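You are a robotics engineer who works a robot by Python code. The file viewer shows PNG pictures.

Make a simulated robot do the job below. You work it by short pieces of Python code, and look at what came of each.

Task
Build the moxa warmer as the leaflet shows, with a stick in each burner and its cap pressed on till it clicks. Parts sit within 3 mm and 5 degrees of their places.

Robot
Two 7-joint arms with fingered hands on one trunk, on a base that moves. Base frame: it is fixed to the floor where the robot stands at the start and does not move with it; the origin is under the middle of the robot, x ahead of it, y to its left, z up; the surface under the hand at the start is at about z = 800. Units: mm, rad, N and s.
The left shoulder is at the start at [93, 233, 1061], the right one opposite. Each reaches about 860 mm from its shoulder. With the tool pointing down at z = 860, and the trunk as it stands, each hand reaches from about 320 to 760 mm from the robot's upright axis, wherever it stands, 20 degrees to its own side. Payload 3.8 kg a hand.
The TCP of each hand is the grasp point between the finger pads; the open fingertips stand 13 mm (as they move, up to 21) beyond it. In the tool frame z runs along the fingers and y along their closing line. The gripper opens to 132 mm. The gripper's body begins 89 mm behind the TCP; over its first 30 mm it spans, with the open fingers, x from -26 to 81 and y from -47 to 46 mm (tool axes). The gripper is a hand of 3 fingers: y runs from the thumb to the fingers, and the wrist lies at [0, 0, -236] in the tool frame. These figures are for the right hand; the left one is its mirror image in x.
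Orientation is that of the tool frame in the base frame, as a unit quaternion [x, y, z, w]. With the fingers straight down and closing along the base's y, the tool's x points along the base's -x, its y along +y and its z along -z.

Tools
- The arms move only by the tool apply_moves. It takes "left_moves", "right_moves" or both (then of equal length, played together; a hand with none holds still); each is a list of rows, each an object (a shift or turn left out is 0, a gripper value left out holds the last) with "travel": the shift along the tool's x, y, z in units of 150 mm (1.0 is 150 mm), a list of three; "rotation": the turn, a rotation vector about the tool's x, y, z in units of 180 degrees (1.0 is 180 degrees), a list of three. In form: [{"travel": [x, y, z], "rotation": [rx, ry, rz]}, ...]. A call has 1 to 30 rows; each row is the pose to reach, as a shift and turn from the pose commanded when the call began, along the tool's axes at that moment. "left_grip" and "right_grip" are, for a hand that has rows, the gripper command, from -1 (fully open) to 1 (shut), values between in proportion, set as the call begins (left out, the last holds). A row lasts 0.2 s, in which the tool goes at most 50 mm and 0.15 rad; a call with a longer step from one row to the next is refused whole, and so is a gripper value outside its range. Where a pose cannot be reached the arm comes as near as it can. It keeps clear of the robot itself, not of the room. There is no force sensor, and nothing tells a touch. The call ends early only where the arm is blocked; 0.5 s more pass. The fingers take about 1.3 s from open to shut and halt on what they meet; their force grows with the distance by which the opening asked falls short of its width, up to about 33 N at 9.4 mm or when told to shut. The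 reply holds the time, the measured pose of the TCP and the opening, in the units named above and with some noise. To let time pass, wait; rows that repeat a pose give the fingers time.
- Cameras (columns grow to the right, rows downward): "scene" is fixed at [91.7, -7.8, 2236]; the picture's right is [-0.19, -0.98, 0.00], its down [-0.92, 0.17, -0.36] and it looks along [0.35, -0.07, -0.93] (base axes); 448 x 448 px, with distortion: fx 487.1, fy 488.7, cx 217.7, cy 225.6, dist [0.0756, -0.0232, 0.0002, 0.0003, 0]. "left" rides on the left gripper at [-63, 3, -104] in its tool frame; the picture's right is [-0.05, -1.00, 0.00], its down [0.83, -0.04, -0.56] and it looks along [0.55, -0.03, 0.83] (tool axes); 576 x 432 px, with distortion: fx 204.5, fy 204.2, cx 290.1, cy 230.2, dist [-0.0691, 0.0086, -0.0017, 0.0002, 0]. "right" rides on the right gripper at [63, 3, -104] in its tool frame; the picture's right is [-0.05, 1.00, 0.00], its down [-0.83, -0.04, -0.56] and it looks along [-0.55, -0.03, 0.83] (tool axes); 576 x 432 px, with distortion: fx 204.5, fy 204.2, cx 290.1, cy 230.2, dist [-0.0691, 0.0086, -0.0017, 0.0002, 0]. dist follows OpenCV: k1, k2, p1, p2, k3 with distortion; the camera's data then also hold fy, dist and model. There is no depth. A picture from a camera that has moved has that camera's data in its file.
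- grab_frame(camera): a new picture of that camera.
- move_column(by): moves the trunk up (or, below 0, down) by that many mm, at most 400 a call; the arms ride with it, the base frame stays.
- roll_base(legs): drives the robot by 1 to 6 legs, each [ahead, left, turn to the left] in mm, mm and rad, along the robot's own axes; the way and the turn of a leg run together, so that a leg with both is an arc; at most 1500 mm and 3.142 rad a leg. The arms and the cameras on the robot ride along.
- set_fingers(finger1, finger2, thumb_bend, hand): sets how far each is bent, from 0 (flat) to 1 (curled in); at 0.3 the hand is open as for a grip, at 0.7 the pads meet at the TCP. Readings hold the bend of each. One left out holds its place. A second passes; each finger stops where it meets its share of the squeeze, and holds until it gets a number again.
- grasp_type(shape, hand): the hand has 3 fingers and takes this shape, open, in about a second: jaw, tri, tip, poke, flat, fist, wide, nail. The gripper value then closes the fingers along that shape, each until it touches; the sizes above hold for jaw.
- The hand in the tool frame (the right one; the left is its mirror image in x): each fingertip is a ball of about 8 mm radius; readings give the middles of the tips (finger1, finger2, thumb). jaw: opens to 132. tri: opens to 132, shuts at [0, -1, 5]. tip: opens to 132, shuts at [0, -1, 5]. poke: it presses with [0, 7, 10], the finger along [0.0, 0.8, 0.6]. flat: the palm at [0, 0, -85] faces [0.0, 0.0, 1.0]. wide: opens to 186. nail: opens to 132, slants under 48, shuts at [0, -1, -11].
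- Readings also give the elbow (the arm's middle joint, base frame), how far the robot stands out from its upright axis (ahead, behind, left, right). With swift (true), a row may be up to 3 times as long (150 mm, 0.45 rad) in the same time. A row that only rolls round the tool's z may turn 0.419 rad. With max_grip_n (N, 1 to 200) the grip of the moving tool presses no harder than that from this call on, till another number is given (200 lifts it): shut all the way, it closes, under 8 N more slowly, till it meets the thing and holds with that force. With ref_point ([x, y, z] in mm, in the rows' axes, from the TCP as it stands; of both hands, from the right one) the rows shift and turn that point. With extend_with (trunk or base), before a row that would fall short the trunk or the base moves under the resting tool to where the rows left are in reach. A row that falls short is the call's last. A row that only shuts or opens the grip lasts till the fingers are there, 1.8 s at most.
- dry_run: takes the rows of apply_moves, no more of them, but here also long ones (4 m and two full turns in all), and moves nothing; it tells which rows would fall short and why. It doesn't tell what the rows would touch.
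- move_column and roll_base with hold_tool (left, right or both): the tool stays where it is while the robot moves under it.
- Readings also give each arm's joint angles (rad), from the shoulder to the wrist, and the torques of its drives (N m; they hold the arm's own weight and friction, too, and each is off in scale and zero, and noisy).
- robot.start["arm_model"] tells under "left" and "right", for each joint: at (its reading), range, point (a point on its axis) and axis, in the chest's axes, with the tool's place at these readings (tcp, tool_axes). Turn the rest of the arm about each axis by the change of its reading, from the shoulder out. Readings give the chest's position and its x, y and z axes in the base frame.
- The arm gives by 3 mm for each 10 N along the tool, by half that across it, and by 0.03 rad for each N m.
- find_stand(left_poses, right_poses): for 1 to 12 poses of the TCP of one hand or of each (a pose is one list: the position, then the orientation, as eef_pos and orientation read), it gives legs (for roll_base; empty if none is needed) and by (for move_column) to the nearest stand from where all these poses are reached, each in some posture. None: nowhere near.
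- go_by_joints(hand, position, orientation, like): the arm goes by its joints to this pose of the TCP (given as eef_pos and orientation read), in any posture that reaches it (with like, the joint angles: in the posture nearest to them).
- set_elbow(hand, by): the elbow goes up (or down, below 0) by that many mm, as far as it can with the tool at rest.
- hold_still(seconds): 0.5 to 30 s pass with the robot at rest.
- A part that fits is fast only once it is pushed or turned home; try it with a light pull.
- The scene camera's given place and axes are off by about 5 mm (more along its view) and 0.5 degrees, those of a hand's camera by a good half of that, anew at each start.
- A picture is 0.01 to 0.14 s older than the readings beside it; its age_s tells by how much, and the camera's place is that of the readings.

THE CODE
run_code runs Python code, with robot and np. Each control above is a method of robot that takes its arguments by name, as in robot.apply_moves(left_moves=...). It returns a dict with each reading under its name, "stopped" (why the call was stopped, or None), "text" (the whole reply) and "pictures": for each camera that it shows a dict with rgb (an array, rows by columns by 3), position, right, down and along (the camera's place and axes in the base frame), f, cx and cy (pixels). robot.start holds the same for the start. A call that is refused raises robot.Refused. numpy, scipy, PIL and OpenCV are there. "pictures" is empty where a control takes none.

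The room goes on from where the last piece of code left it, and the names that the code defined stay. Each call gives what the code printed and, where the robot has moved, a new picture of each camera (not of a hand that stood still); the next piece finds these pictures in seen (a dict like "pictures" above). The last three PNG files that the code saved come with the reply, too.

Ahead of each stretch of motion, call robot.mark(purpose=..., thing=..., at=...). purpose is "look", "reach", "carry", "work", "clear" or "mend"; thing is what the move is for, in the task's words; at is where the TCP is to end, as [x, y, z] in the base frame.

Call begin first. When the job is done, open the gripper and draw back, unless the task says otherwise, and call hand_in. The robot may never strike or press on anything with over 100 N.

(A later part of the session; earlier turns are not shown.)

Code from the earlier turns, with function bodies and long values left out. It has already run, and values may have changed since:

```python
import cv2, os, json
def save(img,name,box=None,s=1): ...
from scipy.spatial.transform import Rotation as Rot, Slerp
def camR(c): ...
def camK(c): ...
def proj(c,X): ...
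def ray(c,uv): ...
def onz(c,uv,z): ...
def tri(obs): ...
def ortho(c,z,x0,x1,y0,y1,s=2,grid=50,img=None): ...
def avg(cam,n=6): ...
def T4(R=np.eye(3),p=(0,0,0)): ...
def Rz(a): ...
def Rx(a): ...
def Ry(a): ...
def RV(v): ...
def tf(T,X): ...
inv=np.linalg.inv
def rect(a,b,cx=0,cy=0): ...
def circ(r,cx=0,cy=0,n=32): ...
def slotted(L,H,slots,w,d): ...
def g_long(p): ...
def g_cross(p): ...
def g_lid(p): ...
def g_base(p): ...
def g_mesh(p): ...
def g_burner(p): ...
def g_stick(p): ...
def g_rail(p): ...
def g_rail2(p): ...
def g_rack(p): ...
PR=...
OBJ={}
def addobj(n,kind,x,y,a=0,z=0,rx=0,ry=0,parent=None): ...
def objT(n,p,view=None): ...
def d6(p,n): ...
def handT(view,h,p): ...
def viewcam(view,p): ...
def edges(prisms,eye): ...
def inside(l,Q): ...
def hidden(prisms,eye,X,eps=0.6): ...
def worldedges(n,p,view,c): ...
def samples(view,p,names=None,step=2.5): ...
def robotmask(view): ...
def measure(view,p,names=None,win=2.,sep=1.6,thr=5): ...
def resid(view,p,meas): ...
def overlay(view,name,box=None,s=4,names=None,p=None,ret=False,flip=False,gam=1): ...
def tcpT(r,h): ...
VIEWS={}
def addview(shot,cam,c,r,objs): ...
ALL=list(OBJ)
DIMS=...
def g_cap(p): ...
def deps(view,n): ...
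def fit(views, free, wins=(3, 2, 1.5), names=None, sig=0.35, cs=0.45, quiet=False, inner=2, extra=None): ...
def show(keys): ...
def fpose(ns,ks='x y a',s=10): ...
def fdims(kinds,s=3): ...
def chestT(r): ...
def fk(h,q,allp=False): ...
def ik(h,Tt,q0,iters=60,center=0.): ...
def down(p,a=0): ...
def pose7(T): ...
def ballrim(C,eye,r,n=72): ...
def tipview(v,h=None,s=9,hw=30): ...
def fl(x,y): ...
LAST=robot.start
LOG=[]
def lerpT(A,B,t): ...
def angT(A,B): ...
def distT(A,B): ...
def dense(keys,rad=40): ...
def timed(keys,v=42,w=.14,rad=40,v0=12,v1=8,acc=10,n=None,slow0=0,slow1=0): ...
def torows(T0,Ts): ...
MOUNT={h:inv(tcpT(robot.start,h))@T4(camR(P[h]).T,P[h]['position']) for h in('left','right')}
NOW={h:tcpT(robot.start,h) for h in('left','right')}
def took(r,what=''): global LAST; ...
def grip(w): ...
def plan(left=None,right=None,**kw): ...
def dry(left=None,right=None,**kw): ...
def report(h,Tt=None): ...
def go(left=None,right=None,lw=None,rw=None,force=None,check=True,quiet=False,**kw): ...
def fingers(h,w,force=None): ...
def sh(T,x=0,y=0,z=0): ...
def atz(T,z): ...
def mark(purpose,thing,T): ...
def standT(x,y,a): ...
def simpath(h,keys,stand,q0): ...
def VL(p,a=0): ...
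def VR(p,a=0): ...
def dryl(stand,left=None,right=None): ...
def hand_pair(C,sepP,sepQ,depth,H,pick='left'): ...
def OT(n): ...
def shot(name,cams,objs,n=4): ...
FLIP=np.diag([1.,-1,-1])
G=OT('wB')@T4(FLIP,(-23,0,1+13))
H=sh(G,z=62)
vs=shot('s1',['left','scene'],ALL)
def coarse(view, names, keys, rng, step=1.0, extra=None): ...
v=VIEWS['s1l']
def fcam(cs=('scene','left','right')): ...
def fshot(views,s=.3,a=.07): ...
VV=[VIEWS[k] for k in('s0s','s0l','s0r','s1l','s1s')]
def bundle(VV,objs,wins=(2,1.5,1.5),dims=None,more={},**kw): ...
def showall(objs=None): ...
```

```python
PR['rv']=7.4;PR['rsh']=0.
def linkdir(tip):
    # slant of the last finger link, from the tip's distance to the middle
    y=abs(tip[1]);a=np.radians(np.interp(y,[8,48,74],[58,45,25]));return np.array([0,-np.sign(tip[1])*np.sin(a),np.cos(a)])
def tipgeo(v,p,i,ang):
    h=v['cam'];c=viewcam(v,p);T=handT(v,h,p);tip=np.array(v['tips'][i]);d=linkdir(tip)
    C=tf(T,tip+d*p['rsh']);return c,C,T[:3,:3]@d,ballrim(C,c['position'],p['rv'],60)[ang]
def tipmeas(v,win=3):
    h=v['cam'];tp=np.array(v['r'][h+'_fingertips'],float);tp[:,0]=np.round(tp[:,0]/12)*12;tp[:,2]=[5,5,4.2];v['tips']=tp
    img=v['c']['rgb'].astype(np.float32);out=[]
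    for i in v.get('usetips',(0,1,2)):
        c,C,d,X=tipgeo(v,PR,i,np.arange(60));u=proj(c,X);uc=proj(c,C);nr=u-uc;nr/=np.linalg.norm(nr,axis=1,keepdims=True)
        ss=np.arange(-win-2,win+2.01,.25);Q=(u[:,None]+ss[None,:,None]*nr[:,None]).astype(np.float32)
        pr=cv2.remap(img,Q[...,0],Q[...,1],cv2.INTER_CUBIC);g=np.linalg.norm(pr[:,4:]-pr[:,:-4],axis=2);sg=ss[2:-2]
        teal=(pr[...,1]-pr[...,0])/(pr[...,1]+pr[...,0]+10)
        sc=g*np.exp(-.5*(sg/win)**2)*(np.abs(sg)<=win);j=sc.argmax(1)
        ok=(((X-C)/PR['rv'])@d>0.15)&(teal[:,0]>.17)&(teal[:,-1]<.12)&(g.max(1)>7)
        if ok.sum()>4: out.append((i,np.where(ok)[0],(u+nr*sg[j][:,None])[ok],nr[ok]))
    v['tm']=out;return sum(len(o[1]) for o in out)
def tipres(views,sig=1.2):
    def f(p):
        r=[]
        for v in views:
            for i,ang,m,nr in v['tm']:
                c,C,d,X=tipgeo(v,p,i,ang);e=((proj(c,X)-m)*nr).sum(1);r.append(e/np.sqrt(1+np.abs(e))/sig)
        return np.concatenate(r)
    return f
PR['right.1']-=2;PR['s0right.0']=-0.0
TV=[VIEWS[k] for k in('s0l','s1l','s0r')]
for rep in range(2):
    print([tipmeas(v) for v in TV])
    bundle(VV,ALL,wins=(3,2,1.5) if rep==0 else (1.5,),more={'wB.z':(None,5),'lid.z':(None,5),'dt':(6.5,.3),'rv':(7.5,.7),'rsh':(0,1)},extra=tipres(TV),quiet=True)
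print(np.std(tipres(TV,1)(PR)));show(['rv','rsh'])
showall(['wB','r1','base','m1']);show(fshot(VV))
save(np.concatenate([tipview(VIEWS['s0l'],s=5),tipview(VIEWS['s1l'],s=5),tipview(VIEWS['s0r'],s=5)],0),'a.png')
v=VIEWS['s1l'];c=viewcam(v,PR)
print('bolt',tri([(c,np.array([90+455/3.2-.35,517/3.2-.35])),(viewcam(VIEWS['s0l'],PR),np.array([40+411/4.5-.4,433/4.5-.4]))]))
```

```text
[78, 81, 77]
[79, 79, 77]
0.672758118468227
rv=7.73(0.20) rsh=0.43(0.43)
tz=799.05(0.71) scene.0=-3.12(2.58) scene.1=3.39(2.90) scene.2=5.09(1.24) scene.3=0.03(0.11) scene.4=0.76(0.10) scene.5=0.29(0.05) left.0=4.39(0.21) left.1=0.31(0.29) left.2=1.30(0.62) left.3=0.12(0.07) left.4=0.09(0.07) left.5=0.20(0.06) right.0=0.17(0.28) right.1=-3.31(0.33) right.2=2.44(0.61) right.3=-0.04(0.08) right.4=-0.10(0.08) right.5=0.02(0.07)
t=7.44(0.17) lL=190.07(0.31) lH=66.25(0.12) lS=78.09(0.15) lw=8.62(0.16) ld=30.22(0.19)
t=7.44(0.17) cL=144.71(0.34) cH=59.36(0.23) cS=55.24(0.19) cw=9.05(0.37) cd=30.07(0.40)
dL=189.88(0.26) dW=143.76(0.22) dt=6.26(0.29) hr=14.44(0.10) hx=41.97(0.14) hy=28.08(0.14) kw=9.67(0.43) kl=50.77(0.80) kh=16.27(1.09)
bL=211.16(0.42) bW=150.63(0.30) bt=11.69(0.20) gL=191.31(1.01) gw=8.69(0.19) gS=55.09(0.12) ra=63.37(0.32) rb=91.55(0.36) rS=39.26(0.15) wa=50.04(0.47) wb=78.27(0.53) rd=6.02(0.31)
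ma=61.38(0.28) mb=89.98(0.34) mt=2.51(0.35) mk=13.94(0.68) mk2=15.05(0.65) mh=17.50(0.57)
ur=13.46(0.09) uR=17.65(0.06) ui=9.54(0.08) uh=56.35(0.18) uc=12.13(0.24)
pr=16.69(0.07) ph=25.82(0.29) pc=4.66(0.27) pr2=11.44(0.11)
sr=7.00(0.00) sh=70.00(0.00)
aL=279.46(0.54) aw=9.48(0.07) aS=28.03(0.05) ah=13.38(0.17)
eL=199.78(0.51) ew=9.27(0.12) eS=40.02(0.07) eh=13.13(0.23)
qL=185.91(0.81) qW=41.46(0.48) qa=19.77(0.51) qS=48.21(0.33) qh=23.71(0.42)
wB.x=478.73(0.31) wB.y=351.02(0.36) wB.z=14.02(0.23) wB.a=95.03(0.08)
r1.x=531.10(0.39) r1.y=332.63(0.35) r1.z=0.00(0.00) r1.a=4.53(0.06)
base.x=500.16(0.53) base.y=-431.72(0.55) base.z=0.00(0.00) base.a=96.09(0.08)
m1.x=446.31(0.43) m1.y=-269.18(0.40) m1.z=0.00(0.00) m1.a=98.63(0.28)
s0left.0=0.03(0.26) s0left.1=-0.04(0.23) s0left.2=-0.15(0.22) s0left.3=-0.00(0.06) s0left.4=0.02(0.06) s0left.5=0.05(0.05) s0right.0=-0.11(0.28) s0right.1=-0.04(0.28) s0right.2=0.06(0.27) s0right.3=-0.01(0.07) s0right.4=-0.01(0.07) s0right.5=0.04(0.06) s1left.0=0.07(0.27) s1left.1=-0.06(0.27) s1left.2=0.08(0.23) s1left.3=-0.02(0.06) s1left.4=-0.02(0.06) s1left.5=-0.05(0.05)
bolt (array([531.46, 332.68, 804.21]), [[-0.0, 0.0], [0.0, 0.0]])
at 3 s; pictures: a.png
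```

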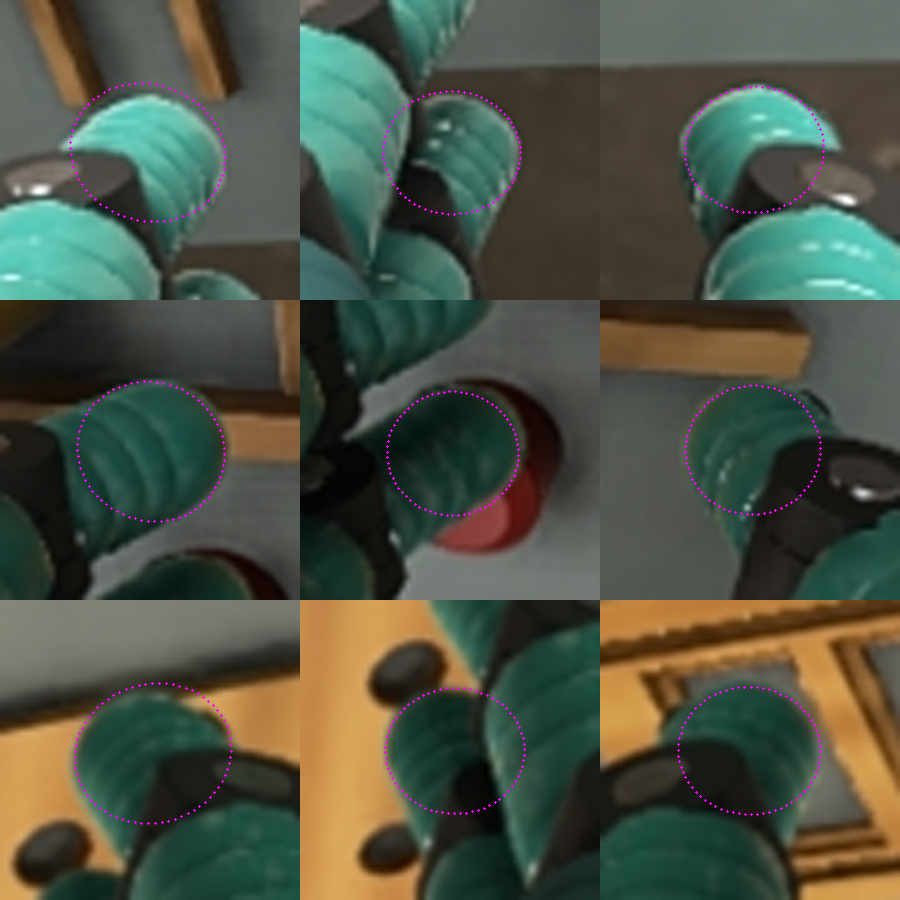

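```python
def true_now(h,shotname):
    return NOW[h]@d6(PR,shotname+h)
G=OT('wB')@T4(FLIP,(-22.6,-0.3,4.7-0.3));print(G)
NOW['left']=true_now('left','s1')
mark('reach','long wall on the rails',G)
r=go(left=[sh(G,z=25),G],v=25,v1=5,rad=15)
r=fingers('left',0,20)
vs=shot('s2',['left'],ALL)
overlay(vs[0],'a.png',(100,0,480,330),2.6)
```

```text
[[ -0.09   1.     0.   481.02]
 [  1.     0.09   0.   328.53]
 [  0.     0.    -1.   821.19]
 [  0.     0.     0.     1.  ]]
rows 5
t=4.8 left pos [480.5 326.8 823.8] w 79.2 tips [[-11.8, 48.1, 4.7], [12.4, 48.8, 5.1], [0.0, -50.1, 4.2]] q [1.712, 1.571, -1.208, 1.937, -1.464, 1.45, -2.271] | err mm [-0.52 -1.73  2.61] deg [-0.01  0.32 -0.09]
t=6.2 left pos [480.5 326.9 823.9] w 59.9 tips [[-11.3, 39.5, 5.4], [12.8, 39.7, 5.0], [-0.4, -38.8, 4.3]] q [1.71, 1.571, -1.208, 1.939, -1.464, 1.449, -2.271]
a.png box (100, 0, 480, 330) s 2.6
at 6 s; pictures: scene, left, a.png
```

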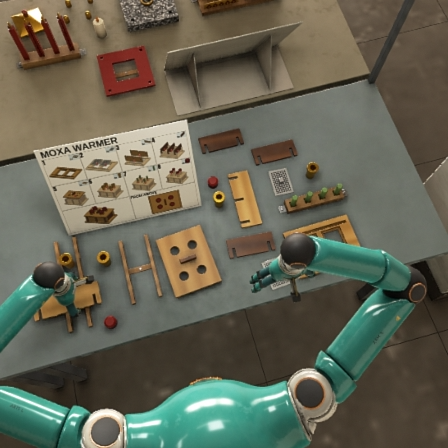

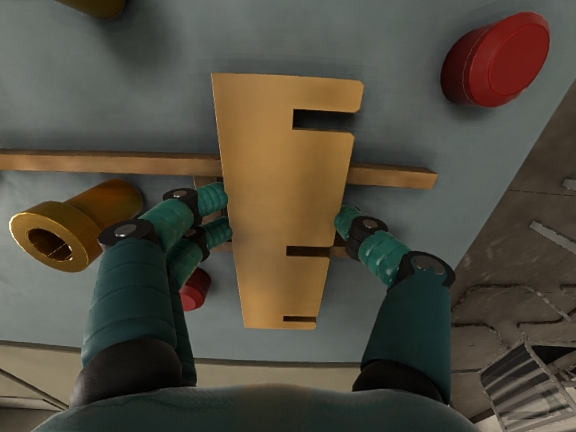

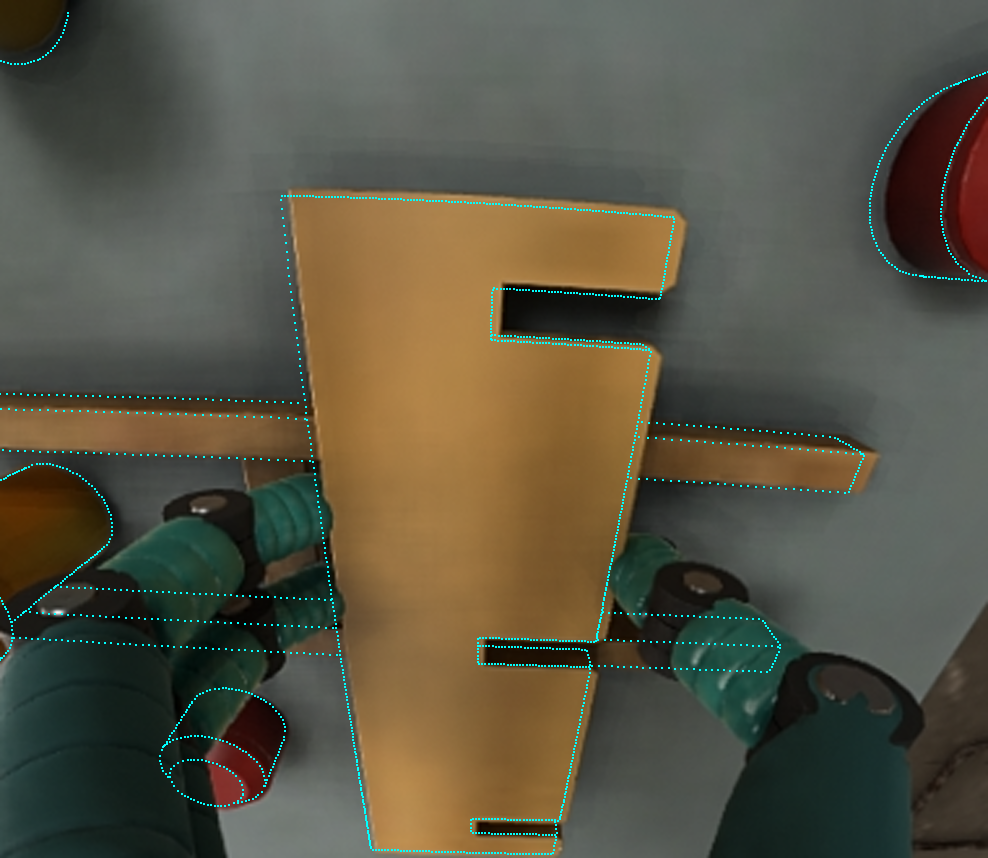

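```python
v=VIEWS['s2l']
addobj('hB','long',22.6,0,0,0,parent='left');OBJ['hB']['pre']=T4(FLIP);PR['hB.z']=7
v['objs']=[n for n in ALL if n!='wB']+['hB']
f={k:(0,3 if k[-1] in'012' else 1) for k in fshot([v]) if 'left' in k}
fit([v],f,wins=(5,4,3,2),names=['r1','k2','b4','b3','k3'])
fit([v],{**f,**fpose(['hB'],'x y z a rx ry')},wins=(4,3,2,1.5))
show(f);show(fpose(['hB'],'x y z a rx ry'))
print(objT('hB',PR,v));print(OT('wB'))
for w,r in LOG: print(w,r['left_orientation'],r['left_joint torques'],r['chest position'],r['trunk travel left (down, up)'],r['right_eef_pos'],r['right_orientation'])
for k in('s0l','s1l','s2l'):
    vv=VIEWS[k];c=vv['c'];M=inv(vv['tcp']['left'])@T4(camR(c).T,c['position']);print(M[:3,3],np.degrees(Rot.from_matrix(MOUNT['left'][:3,:3].T@M[:3,:3]).as_rotvec()))
    print('  fk',(inv(vv['tcp']['left'])@chestT(vv['r'])@fk('left',vv['r']['left_joint angles']))[:3,3],np.degrees(Rot.from_matrix((inv(vv['tcp']['left'])@chestT(vv['r'])@fk('left',vv['r']['left_joint angles']))[:3,:3]).as_rotvec()))
overlay(v,'a.png',(0,0,576,340),2.2)
```

```text
s2l b3:37/0.15 b4:200/0.34 k2:160/0.51 k3:51/0.45 r1:379/0.20
s2l b3:36/0.35 b4:197/0.39 k2:219/0.28 k3:51/0.26 r1:366/0.17 hB:407/0.15
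s2left.0=0.90(0.03) s2left.1=2.14(0.07) s2left.2=1.56(0.05) s2left.3=0.04(0.04) s2left.4=-0.01(0.06) s2left.5=0.01(0.01)
hB.x=23.34(0.03) hB.y=-1.64(0.05) hB.z=5.56(0.08) hB.a=-0.18(0.03) hB.rx=0.34(0.25) hB.ry=0.14(0.06)
[[ -0.09  -1.     0.01 478.89]
 [  1.    -0.09  -0.   351.09]
 [  0.     0.01   1.   816.77]
 [  0.     0.     0.     1.  ]]
[[ -0.09  -1.     0.   478.73]
 [  1.    -0.09   0.   351.02]
 [  0.     0.     1.   816.79]
 [  0.     0.     0.     1.  ]]
go [0.673, 0.74, -0.002, 0.0] [14.5, 3.43, 5.53, -1.43, 0.08, -0.07, -0.07] [47.1, -0.3, 1049.0] [-350.0, 132.0] [367.7, -237.7, 1033.7] [0.0, 1.0, 0.0, 0.001]
go [0.676, 0.737, -0.002, -0.002] [14.53, 4.23, 5.76, -0.93, 0.0, -0.09, 0.0] [47.2, -0.3, 1049.0] [-350.0, 132.0] [367.7, -237.7, 1033.7] [0.0, 1.0, 0.0, 0.001]
grip [0.676, 0.737, -0.001, -0.001] [14.95, 4.08, 5.81, -1.05, 0.07, -0.12, -0.06] [47.2, -0.3, 1049.0] [-350.0, 132.0] [367.8, -237.7, 1033.7] [0.0, 1.0, 0.0, 0.001]
[ -61.72    4.08 -105.98] [0. 0. 0.]
  fk [-1.05  0.25 -2.63] [-0.05  0.04  0.07]
[ -62.99    3.17 -104.94] [-0.06  0.    0.11]
  fk [-0.93  0.18  0.48] [0.02 0.12 0.08]
[ -63.91    1.9  -105.11] [ 0.09 -0.02 -0.05]
  fk [-1.24  1.08  2.42] [ 0.11 -0.05 -0.  ]
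a.png box (0, 0, 576, 340) s 2.2
at 6 s; pictures: a.png
```

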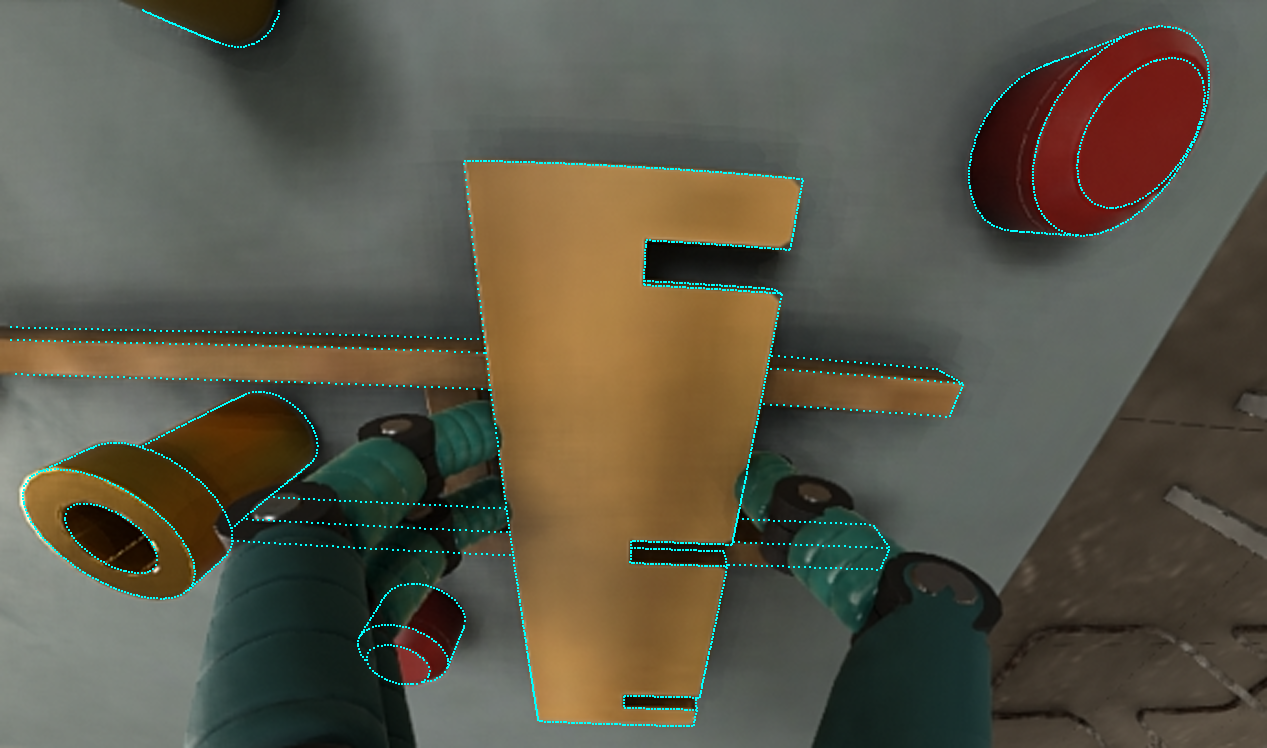

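```python
MOUNT={'left':T4(MOUNT['left'][:3,:3],[-63,3,-104]),'right':T4(MOUNT['right'][:3,:3],[63,3,-104])}
def viewcam(view,p):
    c=view['c'];h=view['cam']
    T=(T4(camR(c).T,c['position']) if h=='scene' else handT(view,h,p)@MOUNT[h])@d6(p,h)
    o=dict(c);o['position']=T[:3,3];o['right'],o['down'],o['along']=T[:3,0],T[:3,1],T[:3,2]
    s=1+p.get(h+'.f',0)/100; o['f']=c['f']*s;o['fy']=c['fy']*s
    return o
SHOTS={}
def addview(shot,cam,c,r,objs):
    tc=SHOTS.setdefault(shot,{h:tcpT(r,h) for h in('left','right')})
    if cam!='scene': tc[cam]=lerpT(tcpT(r,cam),T4(camR(c).T,c['position'])@inv(MOUNT[cam]),.5)
    v=dict(shot=shot,cam=cam,c=c,tcp=tc,objs=list(objs),r={k:x for k,x in r.items() if k!='pictures'});VIEWS[shot+cam[0]]=v;return v
def fshot(views,s=.8,a=.1):
    return {v['shot']+h+'.%d'%i:(0,s if i<3 else a) for v in views for h in('left','right') for i in range(6) if v['cam']==h or any(OBJ[n]['parent']==h for n in v['objs'])}
old={k:viewcam_old for k,viewcam_old in()}
for k,v in list(VIEWS.items()):
    h=v['cam']
    if h!='scene':
        c=v['c'];Tc=v['tcp'][h]@d6(PR,v['shot']+h)@inv(v['tcp'][h])@T4(camR(c).T,c['position'])
    nv=addview(v['shot'],h,v['c'],v['r'],v['objs'])
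    if h!='scene':
        M=inv(nv['tcp'][h])@Tc@inv(MOUNT[h]);d=np.r_[M[:3,3],np.degrees(Rot.from_matrix(M[:3,:3]).as_rotvec())]
        for i in range(6): PR[v['shot']+h+'.%d'%i]=d[i]
fit([VIEWS['s2l']],fpose(['hB'],'x y z a rx ry'),wins=(4,3,2),quiet=True)
VV=[VIEWS[k] for k in('s0s','s0l','s0r','s1l','s1s','s2l')];TV=[VIEWS[k] for k in('s0l','s1l','s0r')]
def bundle(VV,objs,wins=(2,1.5,1.5),dims=None,more={},**kw):
    f={**fpose(objs),**fcam(),'tz':(800,5),**fshot(VV),**fdims(dims if dims is not None else [k for k in DIMS if k!='stick'],2),**more}
    return fit(VV,f,wins=wins,inner=3,**kw)
MORE={'wB.z':(None,5),'lid.z':(None,5),'dt':(6.5,.3),'rv':(7.5,.7),'rsh':(0,1)}
for rep in range(2):
    print([tipmeas(v) for v in TV])
    bundle(VV,ALL,wins=(3,2) if rep==0 else (1.5,1.5),more={**MORE,**fpose(['hB'],'x y z a rx ry')},extra=tipres(TV),quiet=rep==0)
print(np.std(tipres(TV,1)(PR)));show(['rv','rsh'])
showall(['wB','r1','base','m1']);show(fshot(VV));show(fpose(['hB'],'x y z a rx ry'))
for k in('s0l','s1l','s2l'): print(handT(VIEWS[k],'left',PR)[:3,3],VIEWS[k]['r']['left_eef_pos'])
```

```text
[79, 79, 76]
[76, 80, 78]
s0s base:205/0.19 m1:33/0.17 m2:44/0.09 wA:124/0.22 wB:96/0.28 c1:100/0.33 c2:94/0.25 c3:92/0.19 lid:295/0.13 b1:100/0.24 b2:97/0.25 b3:12/0.16 k1:84/0.25 k2:81/0.19 r1:74/0.19 r2:130/0.19 rack:121/0.14
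s0l base:432/0.10 m1:80/0.11 wA:158/0.08 wB:196/0.12 c1:165/0.15 lid:484/0.15 b3:99/0.20 b4:109/0.25 k2:80/0.22 k3:90/0.22 r1:304/0.08 r2:368/0.12 rack:16/0.25
s0r base:530/0.10 m1:83/0.07 m2:47/0.17 wA:112/0.15 wB:60/0.16 c1:136/0.10 c2:87/0.13 c3:78/0.10 lid:200/0.36 b1:107/0.26 b2:106/0.26 b3:116/0.32 b4:61/0.38 k1:48/0.40 k2:30/0.07 r1:125/0.11 r2:146/0.13 rack:136/0.19
s1l wB:346/0.15 b3:55/0.21 b4:135/0.29 k2:112/0.16 k3:39/0.16 r1:461/0.15
s1s base:209/0.19 m1:33/0.18 m2:44/0.09 wA:124/0.22 wB:134/0.25 c1:100/0.32 c2:94/0.24 c3:92/0.19 lid:345/0.13 b1:100/0.23 b2:96/0.24 b3:100/0.22 b4:96/0.23 k1:84/0.25 k2:80/0.18 k3:56/0.66 r1:170/0.27 r2:162/0.14 rack:121/0.15
s2l b3:37/0.10 b4:196/0.23 k2:214/0.19 k3:50/0.20 r1:364/0.15 hB:406/0.14
0.5302636331571982
rv=7.82(0.20) rsh=-0.31(0.46)
tz=802.01(0.93) scene.0=-1.82(2.67) scene.1=3.23(2.93) scene.2=5.28(1.87) scene.3=0.05(0.11) scene.4=0.69(0.10) scene.5=0.28(0.07) left.0=3.83(0.24) left.1=2.10(0.31) left.2=-0.98(0.74) left.3=0.12(0.07) left.4=0.05(0.08) left.5=0.21(0.08) right.0=1.12(0.33) right.1=-0.98(0.36) right.2=1.34(0.66) right.3=-0.06(0.10) right.4=-0.06(0.10) right.5=0.00(0.09)
t=7.49(0.17) lL=189.71(0.36) lH=66.05(0.14) lS=77.97(0.16) lw=8.69(0.07) ld=30.19(0.12)
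t=7.49(0.17) cL=144.35(0.38) cH=59.23(0.24) cS=55.12(0.20) cw=9.02(0.37) cd=30.02(0.40)
dL=189.51(0.34) dW=143.46(0.27) dt=6.29(0.29) hr=14.43(0.10) hx=41.89(0.15) hy=28.03(0.15) kw=9.57(0.48) kl=50.91(0.82) kh=15.76(1.30)
bL=210.57(0.47) bW=150.24(0.34) bt=11.67(0.20) gL=190.59(1.02) gw=8.68(0.19) gS=54.95(0.13) ra=63.18(0.33) rb=91.32(0.37) rS=39.15(0.16) wa=49.90(0.49) wb=78.06(0.54) rd=6.01(0.31)
ma=61.21(0.29) mb=89.79(0.35) mt=2.52(0.35) mk=13.95(0.69) mk2=15.03(0.65) mh=17.49(0.57)
ur=13.64(0.06) uR=17.74(0.05) ui=9.60(0.06) uh=56.48(0.17) uc=11.96(0.11)
pr=16.70(0.05) ph=26.04(0.14) pc=5.01(0.11) pr2=11.78(0.06)
sr=7.00(0.00) sh=70.00(0.00)
aL=279.04(0.59) aw=9.41(0.05) aS=27.98(0.06) ah=13.46(0.13)
eL=199.39(0.56) ew=9.24(0.12) eS=39.94(0.09) eh=13.10(0.23)
qL=185.48(0.82) qW=41.39(0.48) qa=19.78(0.51) qS=48.08(0.33) qh=23.65(0.42)
wB.x=478.75(0.50) wB.y=350.76(0.59) wB.z=13.98(0.22) wB.a=95.05(0.09)
r1.x=531.10(0.54) r1.y=332.42(0.58) r1.z=0.00(0.00) r1.a=4.57(0.08)
base.x=500.37(0.85) base.y=-430.32(0.87) base.z=0.00(0.00) base.a=96.10(0.10)
m1.x=446.61(0.68) m1.y=-268.21(0.68) m1.z=0.00(0.00) m1.a=98.67(0.29)
s0left.0=0.42(0.51) s0left.1=0.04(0.45) s0left.2=-0.51(0.46) s0left.3=0.00(0.07) s0left.4=0.00(0.07) s0left.5=0.00(0.06) s0right.0=-0.12(0.64) s0right.1=0.06(0.62) s0right.2=-0.56(0.53) s0right.3=-0.01(0.09) s0right.4=-0.01(0.09) s0right.5=0.06(0.09) s1left.0=-0.22(0.49) s1left.1=-0.70(0.49) s1left.2=-0.11(0.43) s1left.3=-0.03(0.07) s1left.4=-0.02(0.07) s1left.5=-0.05(0.06) s2left.0=0.01(0.48) s2left.1=1.03(0.48) s2left.2=1.17(0.45) s2left.3=-0.02(0.07) s2left.4=-0.01(0.07) s2left.5=-0.04(0.06)
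hB.x=24.55(0.33) hB.y=0.02(0.15) hB.z=3.39(0.79) hB.a=-0.12(0.09) hB.rx=0.21(0.29) hB.ry=0.21(0.10)
[ 472.84   77.07 1078.19] [473.9, 76.5, 1076.7]
[480.9  336.48 893.32] [481.5, 336.7, 892.7]
[481.06 326.41 823.23] [480.5, 326.9, 823.9]
at 6 s; pictures: none, as the robot has not moved
```

```python
W=VL([430,220,965])
mark('carry','long wall',W)
r=go(left=[sh(NOW['left'],z=90),W],rad=35)
mark('reach','mesh screens',[478,-478,1034])
r=took(robot.roll_base(legs=[[110,-240,0]]),'roll');print(r['text'])
```

```text
rows 16
t=9.9 left pos [429.7 218.1 963. ] w 59.8 tips [[-11.8, 37.6, 4.4], [12.0, 37.9, 5.2], [-0.4, -38.8, 4.3]] q [1.782, 1.859, -1.168, 2.033, -0.613, 1.108, -1.124] | err mm [-0.3 -1.9 -2. ] deg [-0.03 -0.11  0.04]
time: 12.7
left_eef_pos: [540.7, -17.2, 962.5]
left_orientation: [-0.001, 0.924, -0.383, 0.002]
left_grip_width: 59.8
left_shape: jaw
left_bend: [0.52, 0.52, 0.52]
left_fingertips: [[-11.8, 37.6, 4.4], [12.0, 37.9, 5.2], [-0.4, -38.8, 4.3]]
left_joint angles: [1.782, 1.857, -1.168, 2.032, -0.613, 1.11, -1.127]
left_joint torques: [10.97, 3.39, 5.74, -1.76, 0.99, -0.49, -0.1]
left_elbow: [279.8, 300.9, 1135.4]
right_eef_pos: [480.5, -473.5, 1034.6]
right_orientation: [-0.002, 1.0, -0.001, 0.002]
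right_grip_width: 131.7
right_shape: jaw
right_bend: [0.3, 0.3, 0.3]
right_fingertips: [[12.1, 74.2, 5.4], [-11.9, 73.8, 4.5], [-0.1, -74.7, 4.2]]
right_joint angles: [1.953, 1.456, -0.653, 2.14, 2.135, -2.009, -0.243]
right_joint torques: [8.18, 5.16, 3.65, -3.43, -0.07, -0.11, 0.04]
right_elbow: [394.2, -722.6, 1131.4]
trunk travel left (down, up): [-350.0, 131.0]
robot x, y, heading: [108.4, -236.6, 0.003]
stands out: [517.0, 280.0, 613.0, 558.0]
chest position: [157.1, -237.1, 1049.5]
chest axes: [[0.8742, 0.0026, -0.4855], [-0.0033, 1.0, -0.0006], [0.4855, 0.0021, 0.8743]]
at 13 s; pictures: scene, right, left
```

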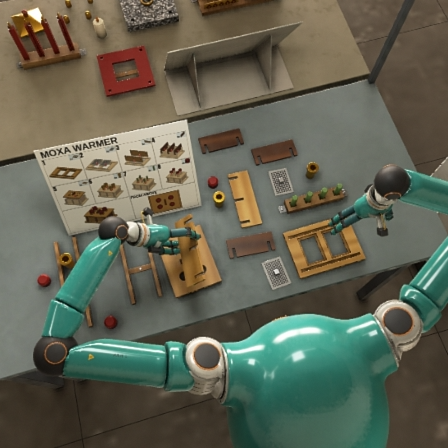

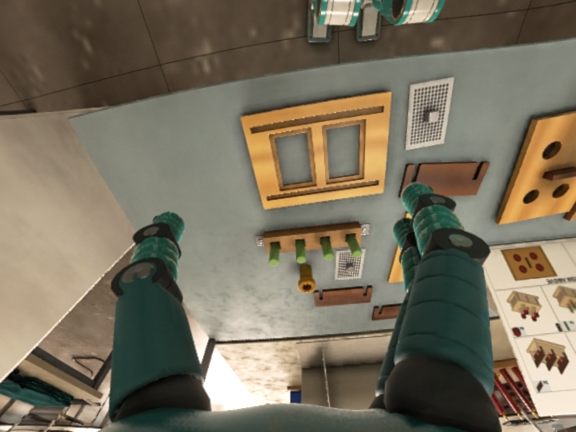

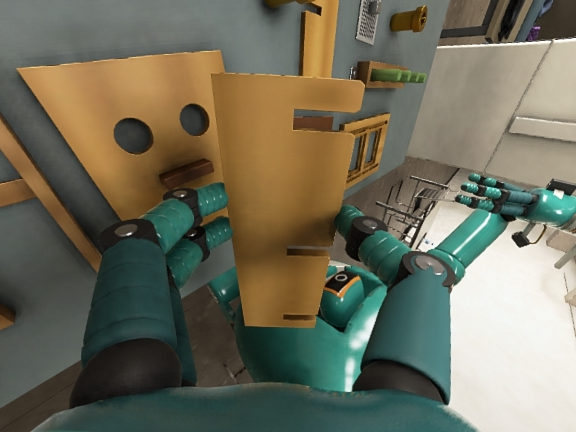

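```python
TAB=[n for n in ALL if n!='wB']
vs=shot('s3',['right','left','scene'],TAB+['hB'])
save(VIEWS['s3r']['c']['rgb'][::-1,::-1],'a.png',(0,0,576,432),2.2)
save(VIEWS['s3l']['c']['rgb'],'b.png',(290,0,576,300),3.2)
save(VIEWS['s3s']['c']['rgb'],'c.png',(0,60,448,370),3)
```

```text
at 13 s; pictures: a.png, b.png, c.png
```

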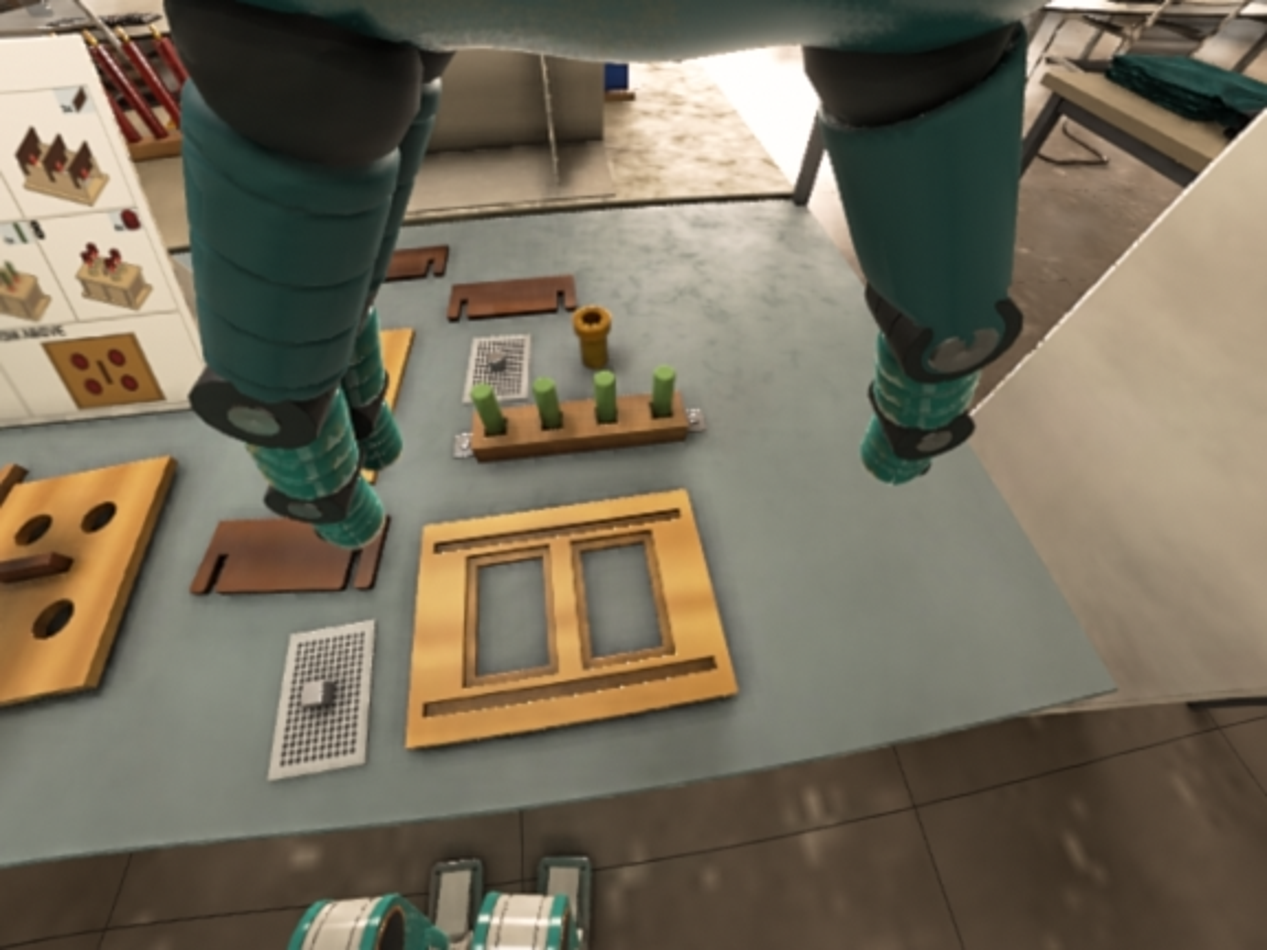

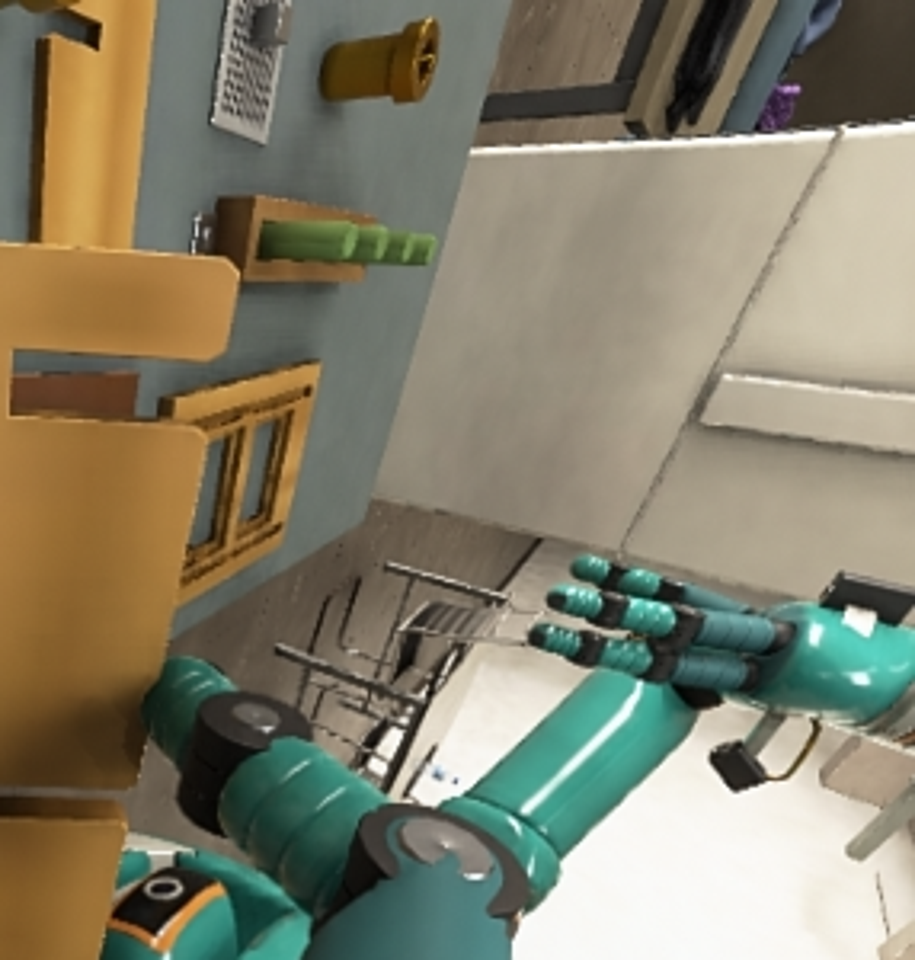

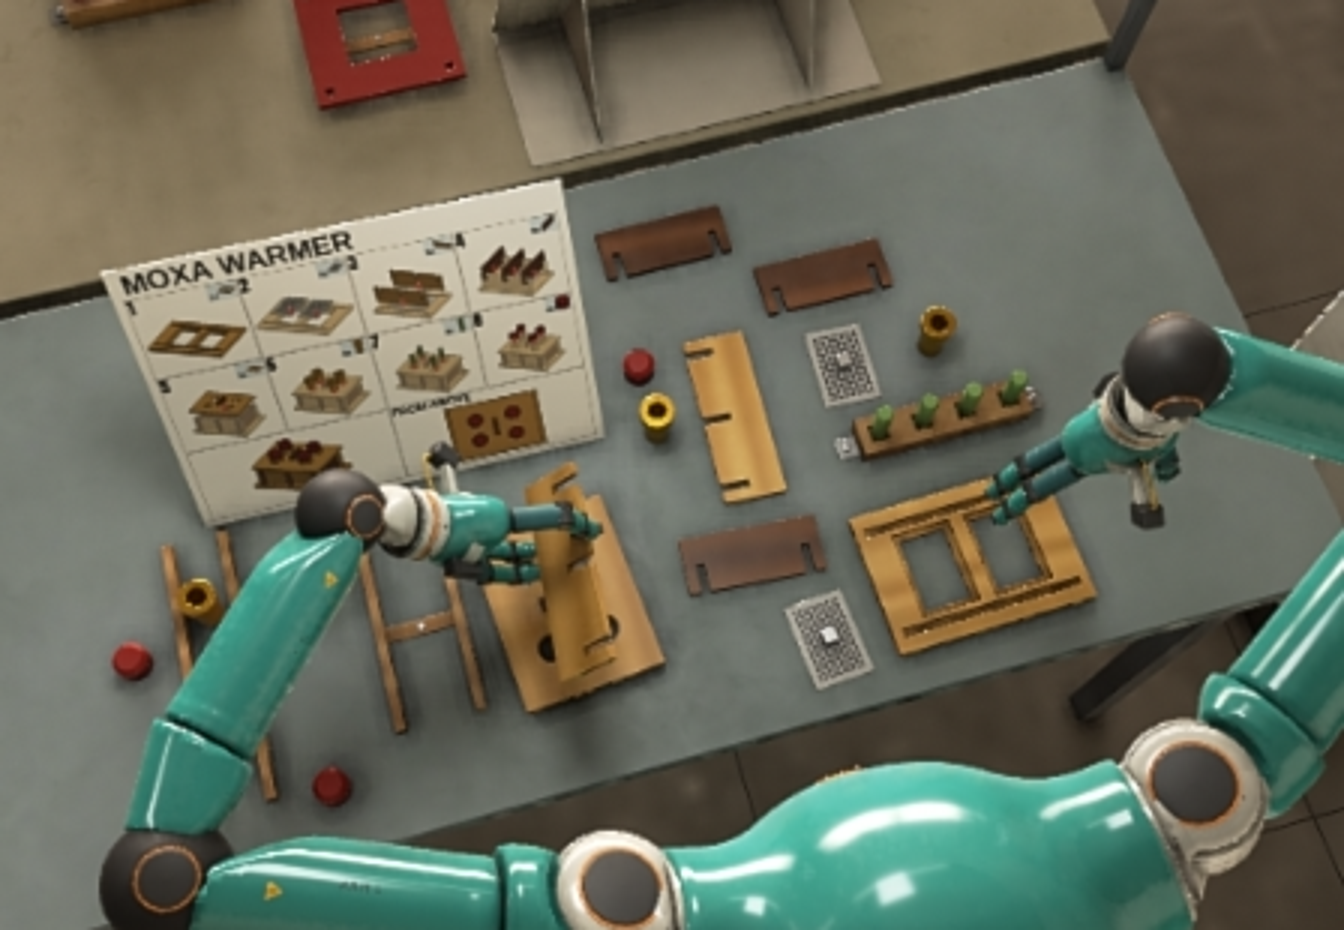

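```python
v=VIEWS['s3r'];coarse(v,['base','m1','rack','c1'],['s3right.0','s3right.1','s3right.2'],5)
v=VIEWS['s3l'];coarse(v,['base','lid','rack','wA','m2'],['s3left.0','s3left.1','s3left.2'],5)
cr=viewcam(VIEWS['s3r'],PR);cl=viewcam(VIEWS['s3l'],PR);cs=viewcam(VIEWS['s3s'],PR)
fr=lambda x,y:np.array([575-(x/2.2-.27),431-(y/2.2-.27)]);flf=lambda x,y:np.array([290+x/3.2-.34,y/3.2-.34])
def vert(obs):
    A=[];b=[]
    for c,uvs in obs:
        for uv in uvs:
            d=ray(c,uv)[:2];n=np.array([-d[1],d[0]])/np.linalg.norm(d);A.append(n);b.append(n@c['position'][:2])
    return np.linalg.lstsq(np.array(A),np.array(b),rcond=None)[0]
print('far edge',vert([(cr,[fr(1260,118),fr(985,400)]),(cl,[flf(480,150),flf(900,124)])]))
print('near edge',vert([(cr,[fr(1260,692),fr(1120,700)]),(cl,[flf(380,500),flf(700,570)])]))
print('table corners',onz(cr,fr(1116,688),801),onz(cr,fr(806,205),801))
ims=[]
for k in('s1l','s2l','s0l'):
    c=viewcam(VIEWS[k],PR);ims.append(ortho(c,810,280,1050,200,750,.8))
save(np.concatenate(ims,1),'a.png')
ims=[]
for k in('s3s','s3r','s0r'):
    c=viewcam(VIEWS[k],PR);ims.append(ortho(c,810,280,1100,-200,700,.5))
save(np.concatenate(ims,1),'b.png')
```

```text
coarse {'s3right.0': np.float64(2.0), 's3right.1': np.float64(0.0), 's3right.2': np.float64(-2.0)} score 23.5 median 15.4
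coarse {'s3left.0': np.float64(2.0), 's3left.1': np.float64(-1.0), 's3left.2': np.float64(0.0)} score 18.2 median 10.3
far edge [  822.28 -1055.13]
near edge [  401.71 -1068.01]
table corners [ 416.29 -819.87  801.  ] [1057.07 -768.12  801.  ]
at 13 s; pictures: a.png, b.png
```

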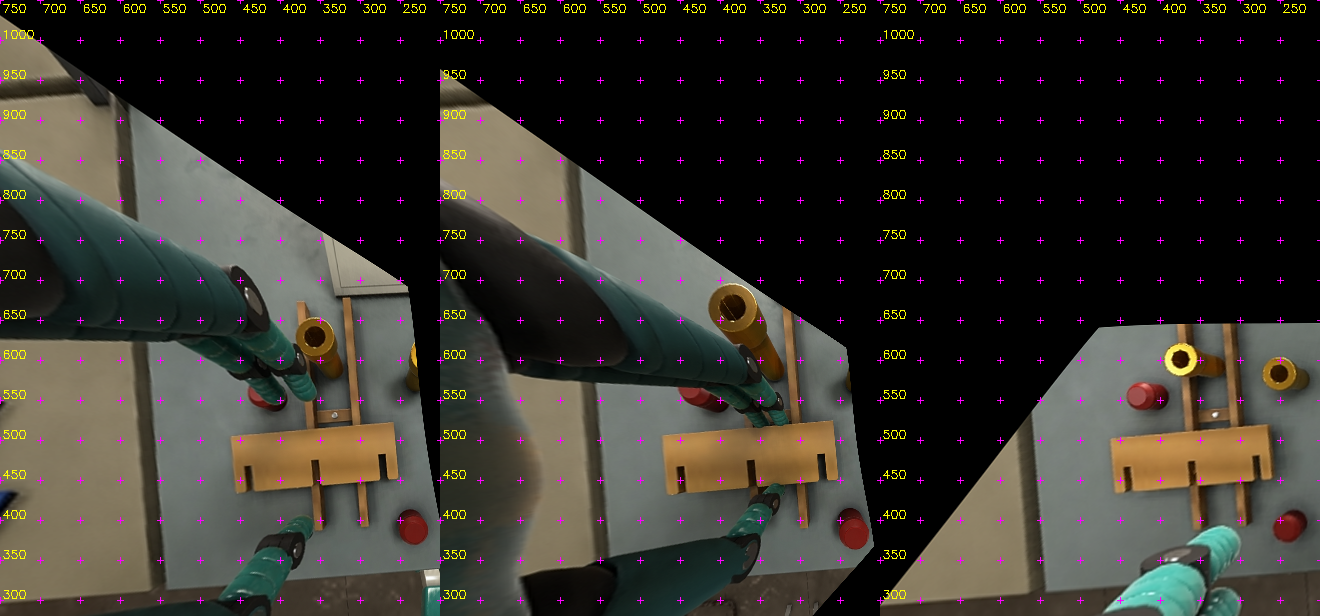

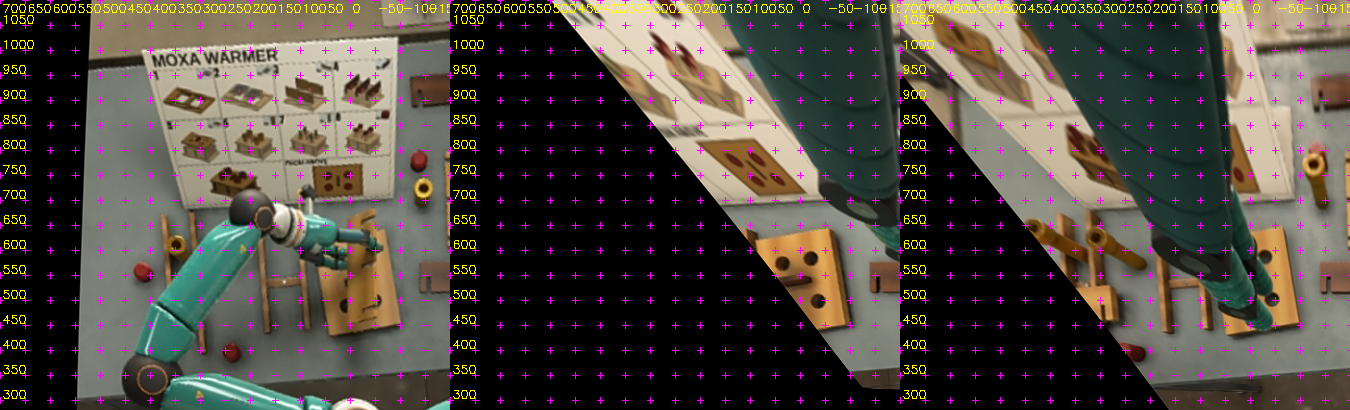

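```python
for i in range(4):
    addobj('t%d'%(i+1),'stick',(1.5-i)*48.1,0,z=3,parent='rack')
PR['sh']=66
STK=['t1','t2','t3','t4']
for k in('s0s','s0r','s1s','s3s','s3r','s3l'): VIEWS[k]['objs']+=STK
VIEWS['s3s']['skip']=['hB','lid','b3','r1','r2'];VIEWS['s3r']['skip']=['hB']
VV=[VIEWS[k] for k in('s0s','s0l','s0r','s1l','s2l','s3s','s3r','s3l')];TV=[VIEWS[k] for k in('s0l','s1l','s0r','s3r')]
fit([VIEWS['s3r'],VIEWS['s3l'],VIEWS['s3s']],{**fshot(VV[-2:]),**fpose(STK,'x y rx ry',3),'sh':(None,10),'sr':(None,2)},wins=(5,4,3,2),quiet=True)
tipmeas(VIEWS['s3r'])
bundle(VV,ALL,wins=(2,1.5,1.5),dims=list(DIMS),more={**MORE,**fpose(['hB'],'x y z a rx ry'),**fpose(STK,'x y rx ry',3)},extra=tipres(TV))
showall(['base','m1','m2','wA']+STK);show(fshot(VV[-2:]));show(fpose(STK,'rx ry'))
overlay(VIEWS['s3r'],'a.png',(230,65,470,310),4.5,flip=True)
```

```text
s0s base:205/0.16 m1:33/0.22 m2:44/0.09 wA:124/0.22 wB:96/0.28 c1:100/0.34 c2:94/0.26 c3:93/0.19 lid:295/0.14 b1:100/0.22 b2:97/0.26 b3:12/0.13 k1:84/0.27 k2:81/0.17 r1:74/0.21 r2:130/0.22 rack:98/0.15 t1:38/0.23 t2:39/0.20 t3:37/0.31 t4:38/0.29
s0l base:433/0.10 m1:80/0.11 wA:158/0.08 wB:195/0.11 c1:165/0.14 lid:485/0.16 b3:99/0.22 b4:109/0.24 k2:82/0.22 k3:87/0.19 r1:304/0.08 r2:368/0.12 rack:16/0.17
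s0r base:529/0.10 m1:83/0.08 m2:43/0.15 wA:112/0.15 wB:60/0.14 c1:136/0.10 c2:87/0.14 c3:78/0.10 lid:199/0.30 b1:107/0.25 b2:100/0.24 b3:116/0.33 b4:61/0.38 k1:48/0.52 k2:30/0.08 r1:124/0.12 r2:148/0.12 rack:119/0.15 t1:48/0.46 t2:47/0.24 t3:48/0.36 t4:4/0.65
s1l wB:346/0.16 b3:55/0.21 b4:134/0.30 k2:112/0.16 k3:39/0.15 r1:460/0.15
s2l b3:36/0.10 b4:196/0.24 k2:213/0.15 k3:49/0.18 r1:361/0.16 hB:408/0.16
s3s base:376/0.15 m1:47/0.10 m2:44/0.10 wA:124/0.21 c1:100/0.32 c2:94/0.26 c3:93/0.18 b1:100/0.24 b2:97/0.26 b4:86/0.22 k1:84/0.28 k2:80/0.16 k3:84/0.21 rack:98/0.14 t1:38/0.23 t2:39/0.21 t3:37/0.30 t4:38/0.26
s3r base:825/0.13 m1:106/0.10 m2:50/0.16 wA:47/0.07 c1:159/0.18 c2:109/0.12 c3:59/0.18 lid:306/0.23 b1:6/0.58 b2:108/0.34 r2:10/0.20 rack:158/0.11 t1:45/0.32 t2:48/0.25 t3:48/0.15 t4:46/0.52
s3l base:280/0.10 m2:49/0.10 wA:105/0.10 c1:40/0.41 lid:332/0.16 b1:8/0.17 b2:117/0.20 r2:292/0.13 rack:67/0.21 hB:337/0.31 t1:54/0.24 t2:45/0.15 t3:45/0.28 t4:42/0.28
tz=801.10(0.69) scene.0=-0.10(2.60) scene.1=5.78(2.44) scene.2=6.40(1.46) scene.3=0.16(0.09) scene.4=0.60(0.10) scene.5=0.21(0.05) left.0=3.61(0.21) left.1=1.87(0.26) left.2=-0.42(0.59) left.3=0.10(0.06) left.4=0.14(0.06) left.5=0.13(0.06) right.0=0.98(0.25) right.1=-1.17(0.28) right.2=1.88(0.52) right.3=-0.05(0.08) right.4=-0.02(0.08) right.5=-0.04(0.06)
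t=7.56(0.11) lL=189.86(0.31) lH=66.07(0.11) lS=77.99(0.13) lw=8.74(0.05) ld=30.16(0.10)
t=7.56(0.11) cL=144.17(0.29) cH=59.23(0.20) cS=55.09(0.15) cw=8.90(0.29) cd=30.03(0.36)
dL=189.63(0.26) dW=143.65(0.20) dt=6.16(0.27) hr=14.48(0.06) hx=41.99(0.10) hy=28.00(0.09) kw=10.59(0.20) kl=49.26(0.39) kh=17.22(0.33)
bL=210.44(0.32) bW=150.24(0.25) bt=11.64(0.15) gL=190.94(0.66) gw=8.79(0.12) gS=54.94(0.09) ra=63.25(0.20) rb=91.21(0.24) rS=39.11(0.09) wa=50.12(0.28) wb=77.39(0.34) rd=6.22(0.24)
ma=61.36(0.20) mb=89.66(0.25) mt=2.68(0.18) mk=13.70(0.49) mk2=14.65(0.46) mh=17.34(0.36)
ur=13.60(0.06) uR=17.72(0.05) ui=9.57(0.06) uh=56.57(0.14) uc=11.95(0.11)
pr=16.70(0.05) ph=26.20(0.13) pc=5.14(0.09) pr2=11.92(0.05)
sr=7.74(0.09) sh=68.89(0.21)
aL=279.06(0.53) aw=9.41(0.05) aS=27.99(0.05) ah=13.49(0.13)
eL=199.36(0.47) ew=9.48(0.06) eS=40.00(0.07) eh=13.35(0.19)
qL=185.21(0.60) qW=40.66(0.27) qa=19.29(0.40) qS=48.19(0.26) qh=23.67(0.23)
base.x=501.71(0.54) base.y=-430.15(0.56) base.z=0.00(0.00) base.a=96.23(0.07)
m1.x=447.53(0.45) m1.y=-268.07(0.45) m1.z=0.00(0.00) m1.a=98.80(0.20)
m2.x=741.84(0.64) m2.y=-354.83(0.58) m2.z=0.00(0.00) m2.a=91.90(0.40)
wA.x=703.79(0.51) wA.y=-225.92(0.47) wA.z=0.00(0.00) wA.a=1.97(0.13)
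t1.x=72.24(0.80) t1.y=1.32(0.82) t1.z=3.00(0.00) t1.a=0.00(0.00)
t2.x=22.98(0.89) t2.y=1.43(1.12) t2.z=3.00(0.00) t2.a=0.00(0.00)
t3.x=-24.54(0.93) t3.y=1.72(1.13) t3.z=3.00(0.00) t3.a=0.00(0.00)
t4.x=-71.74(0.98) t4.y=1.53(1.24) t4.z=3.00(0.00) t4.a=0.00(0.00)
s3left.0=0.65(0.43) s3left.1=-0.37(0.51) s3left.2=0.03(0.41) s3left.3=0.03(0.06) s3left.4=0.02(0.07) s3left.5=-0.05(0.06) s3right.0=0.54(0.55) s3right.1=-0.05(0.59) s3right.2=-0.74(0.45) s3right.3=-0.02(0.07) s3right.4=0.02(0.07) s3right.5=0.04(0.06)
t1.rx=1.17(0.73) t1.ry=0.07(0.71) t2.rx=1.54(0.95) t2.ry=0.91(0.77) t3.rx=1.63(0.95) t3.ry=0.79(0.81) t4.rx=1.41(1.05) t4.ry=-0.69(0.88)
a.png box (230, 65, 470, 310) s 4.5
at 13 s; pictures: a.png
```

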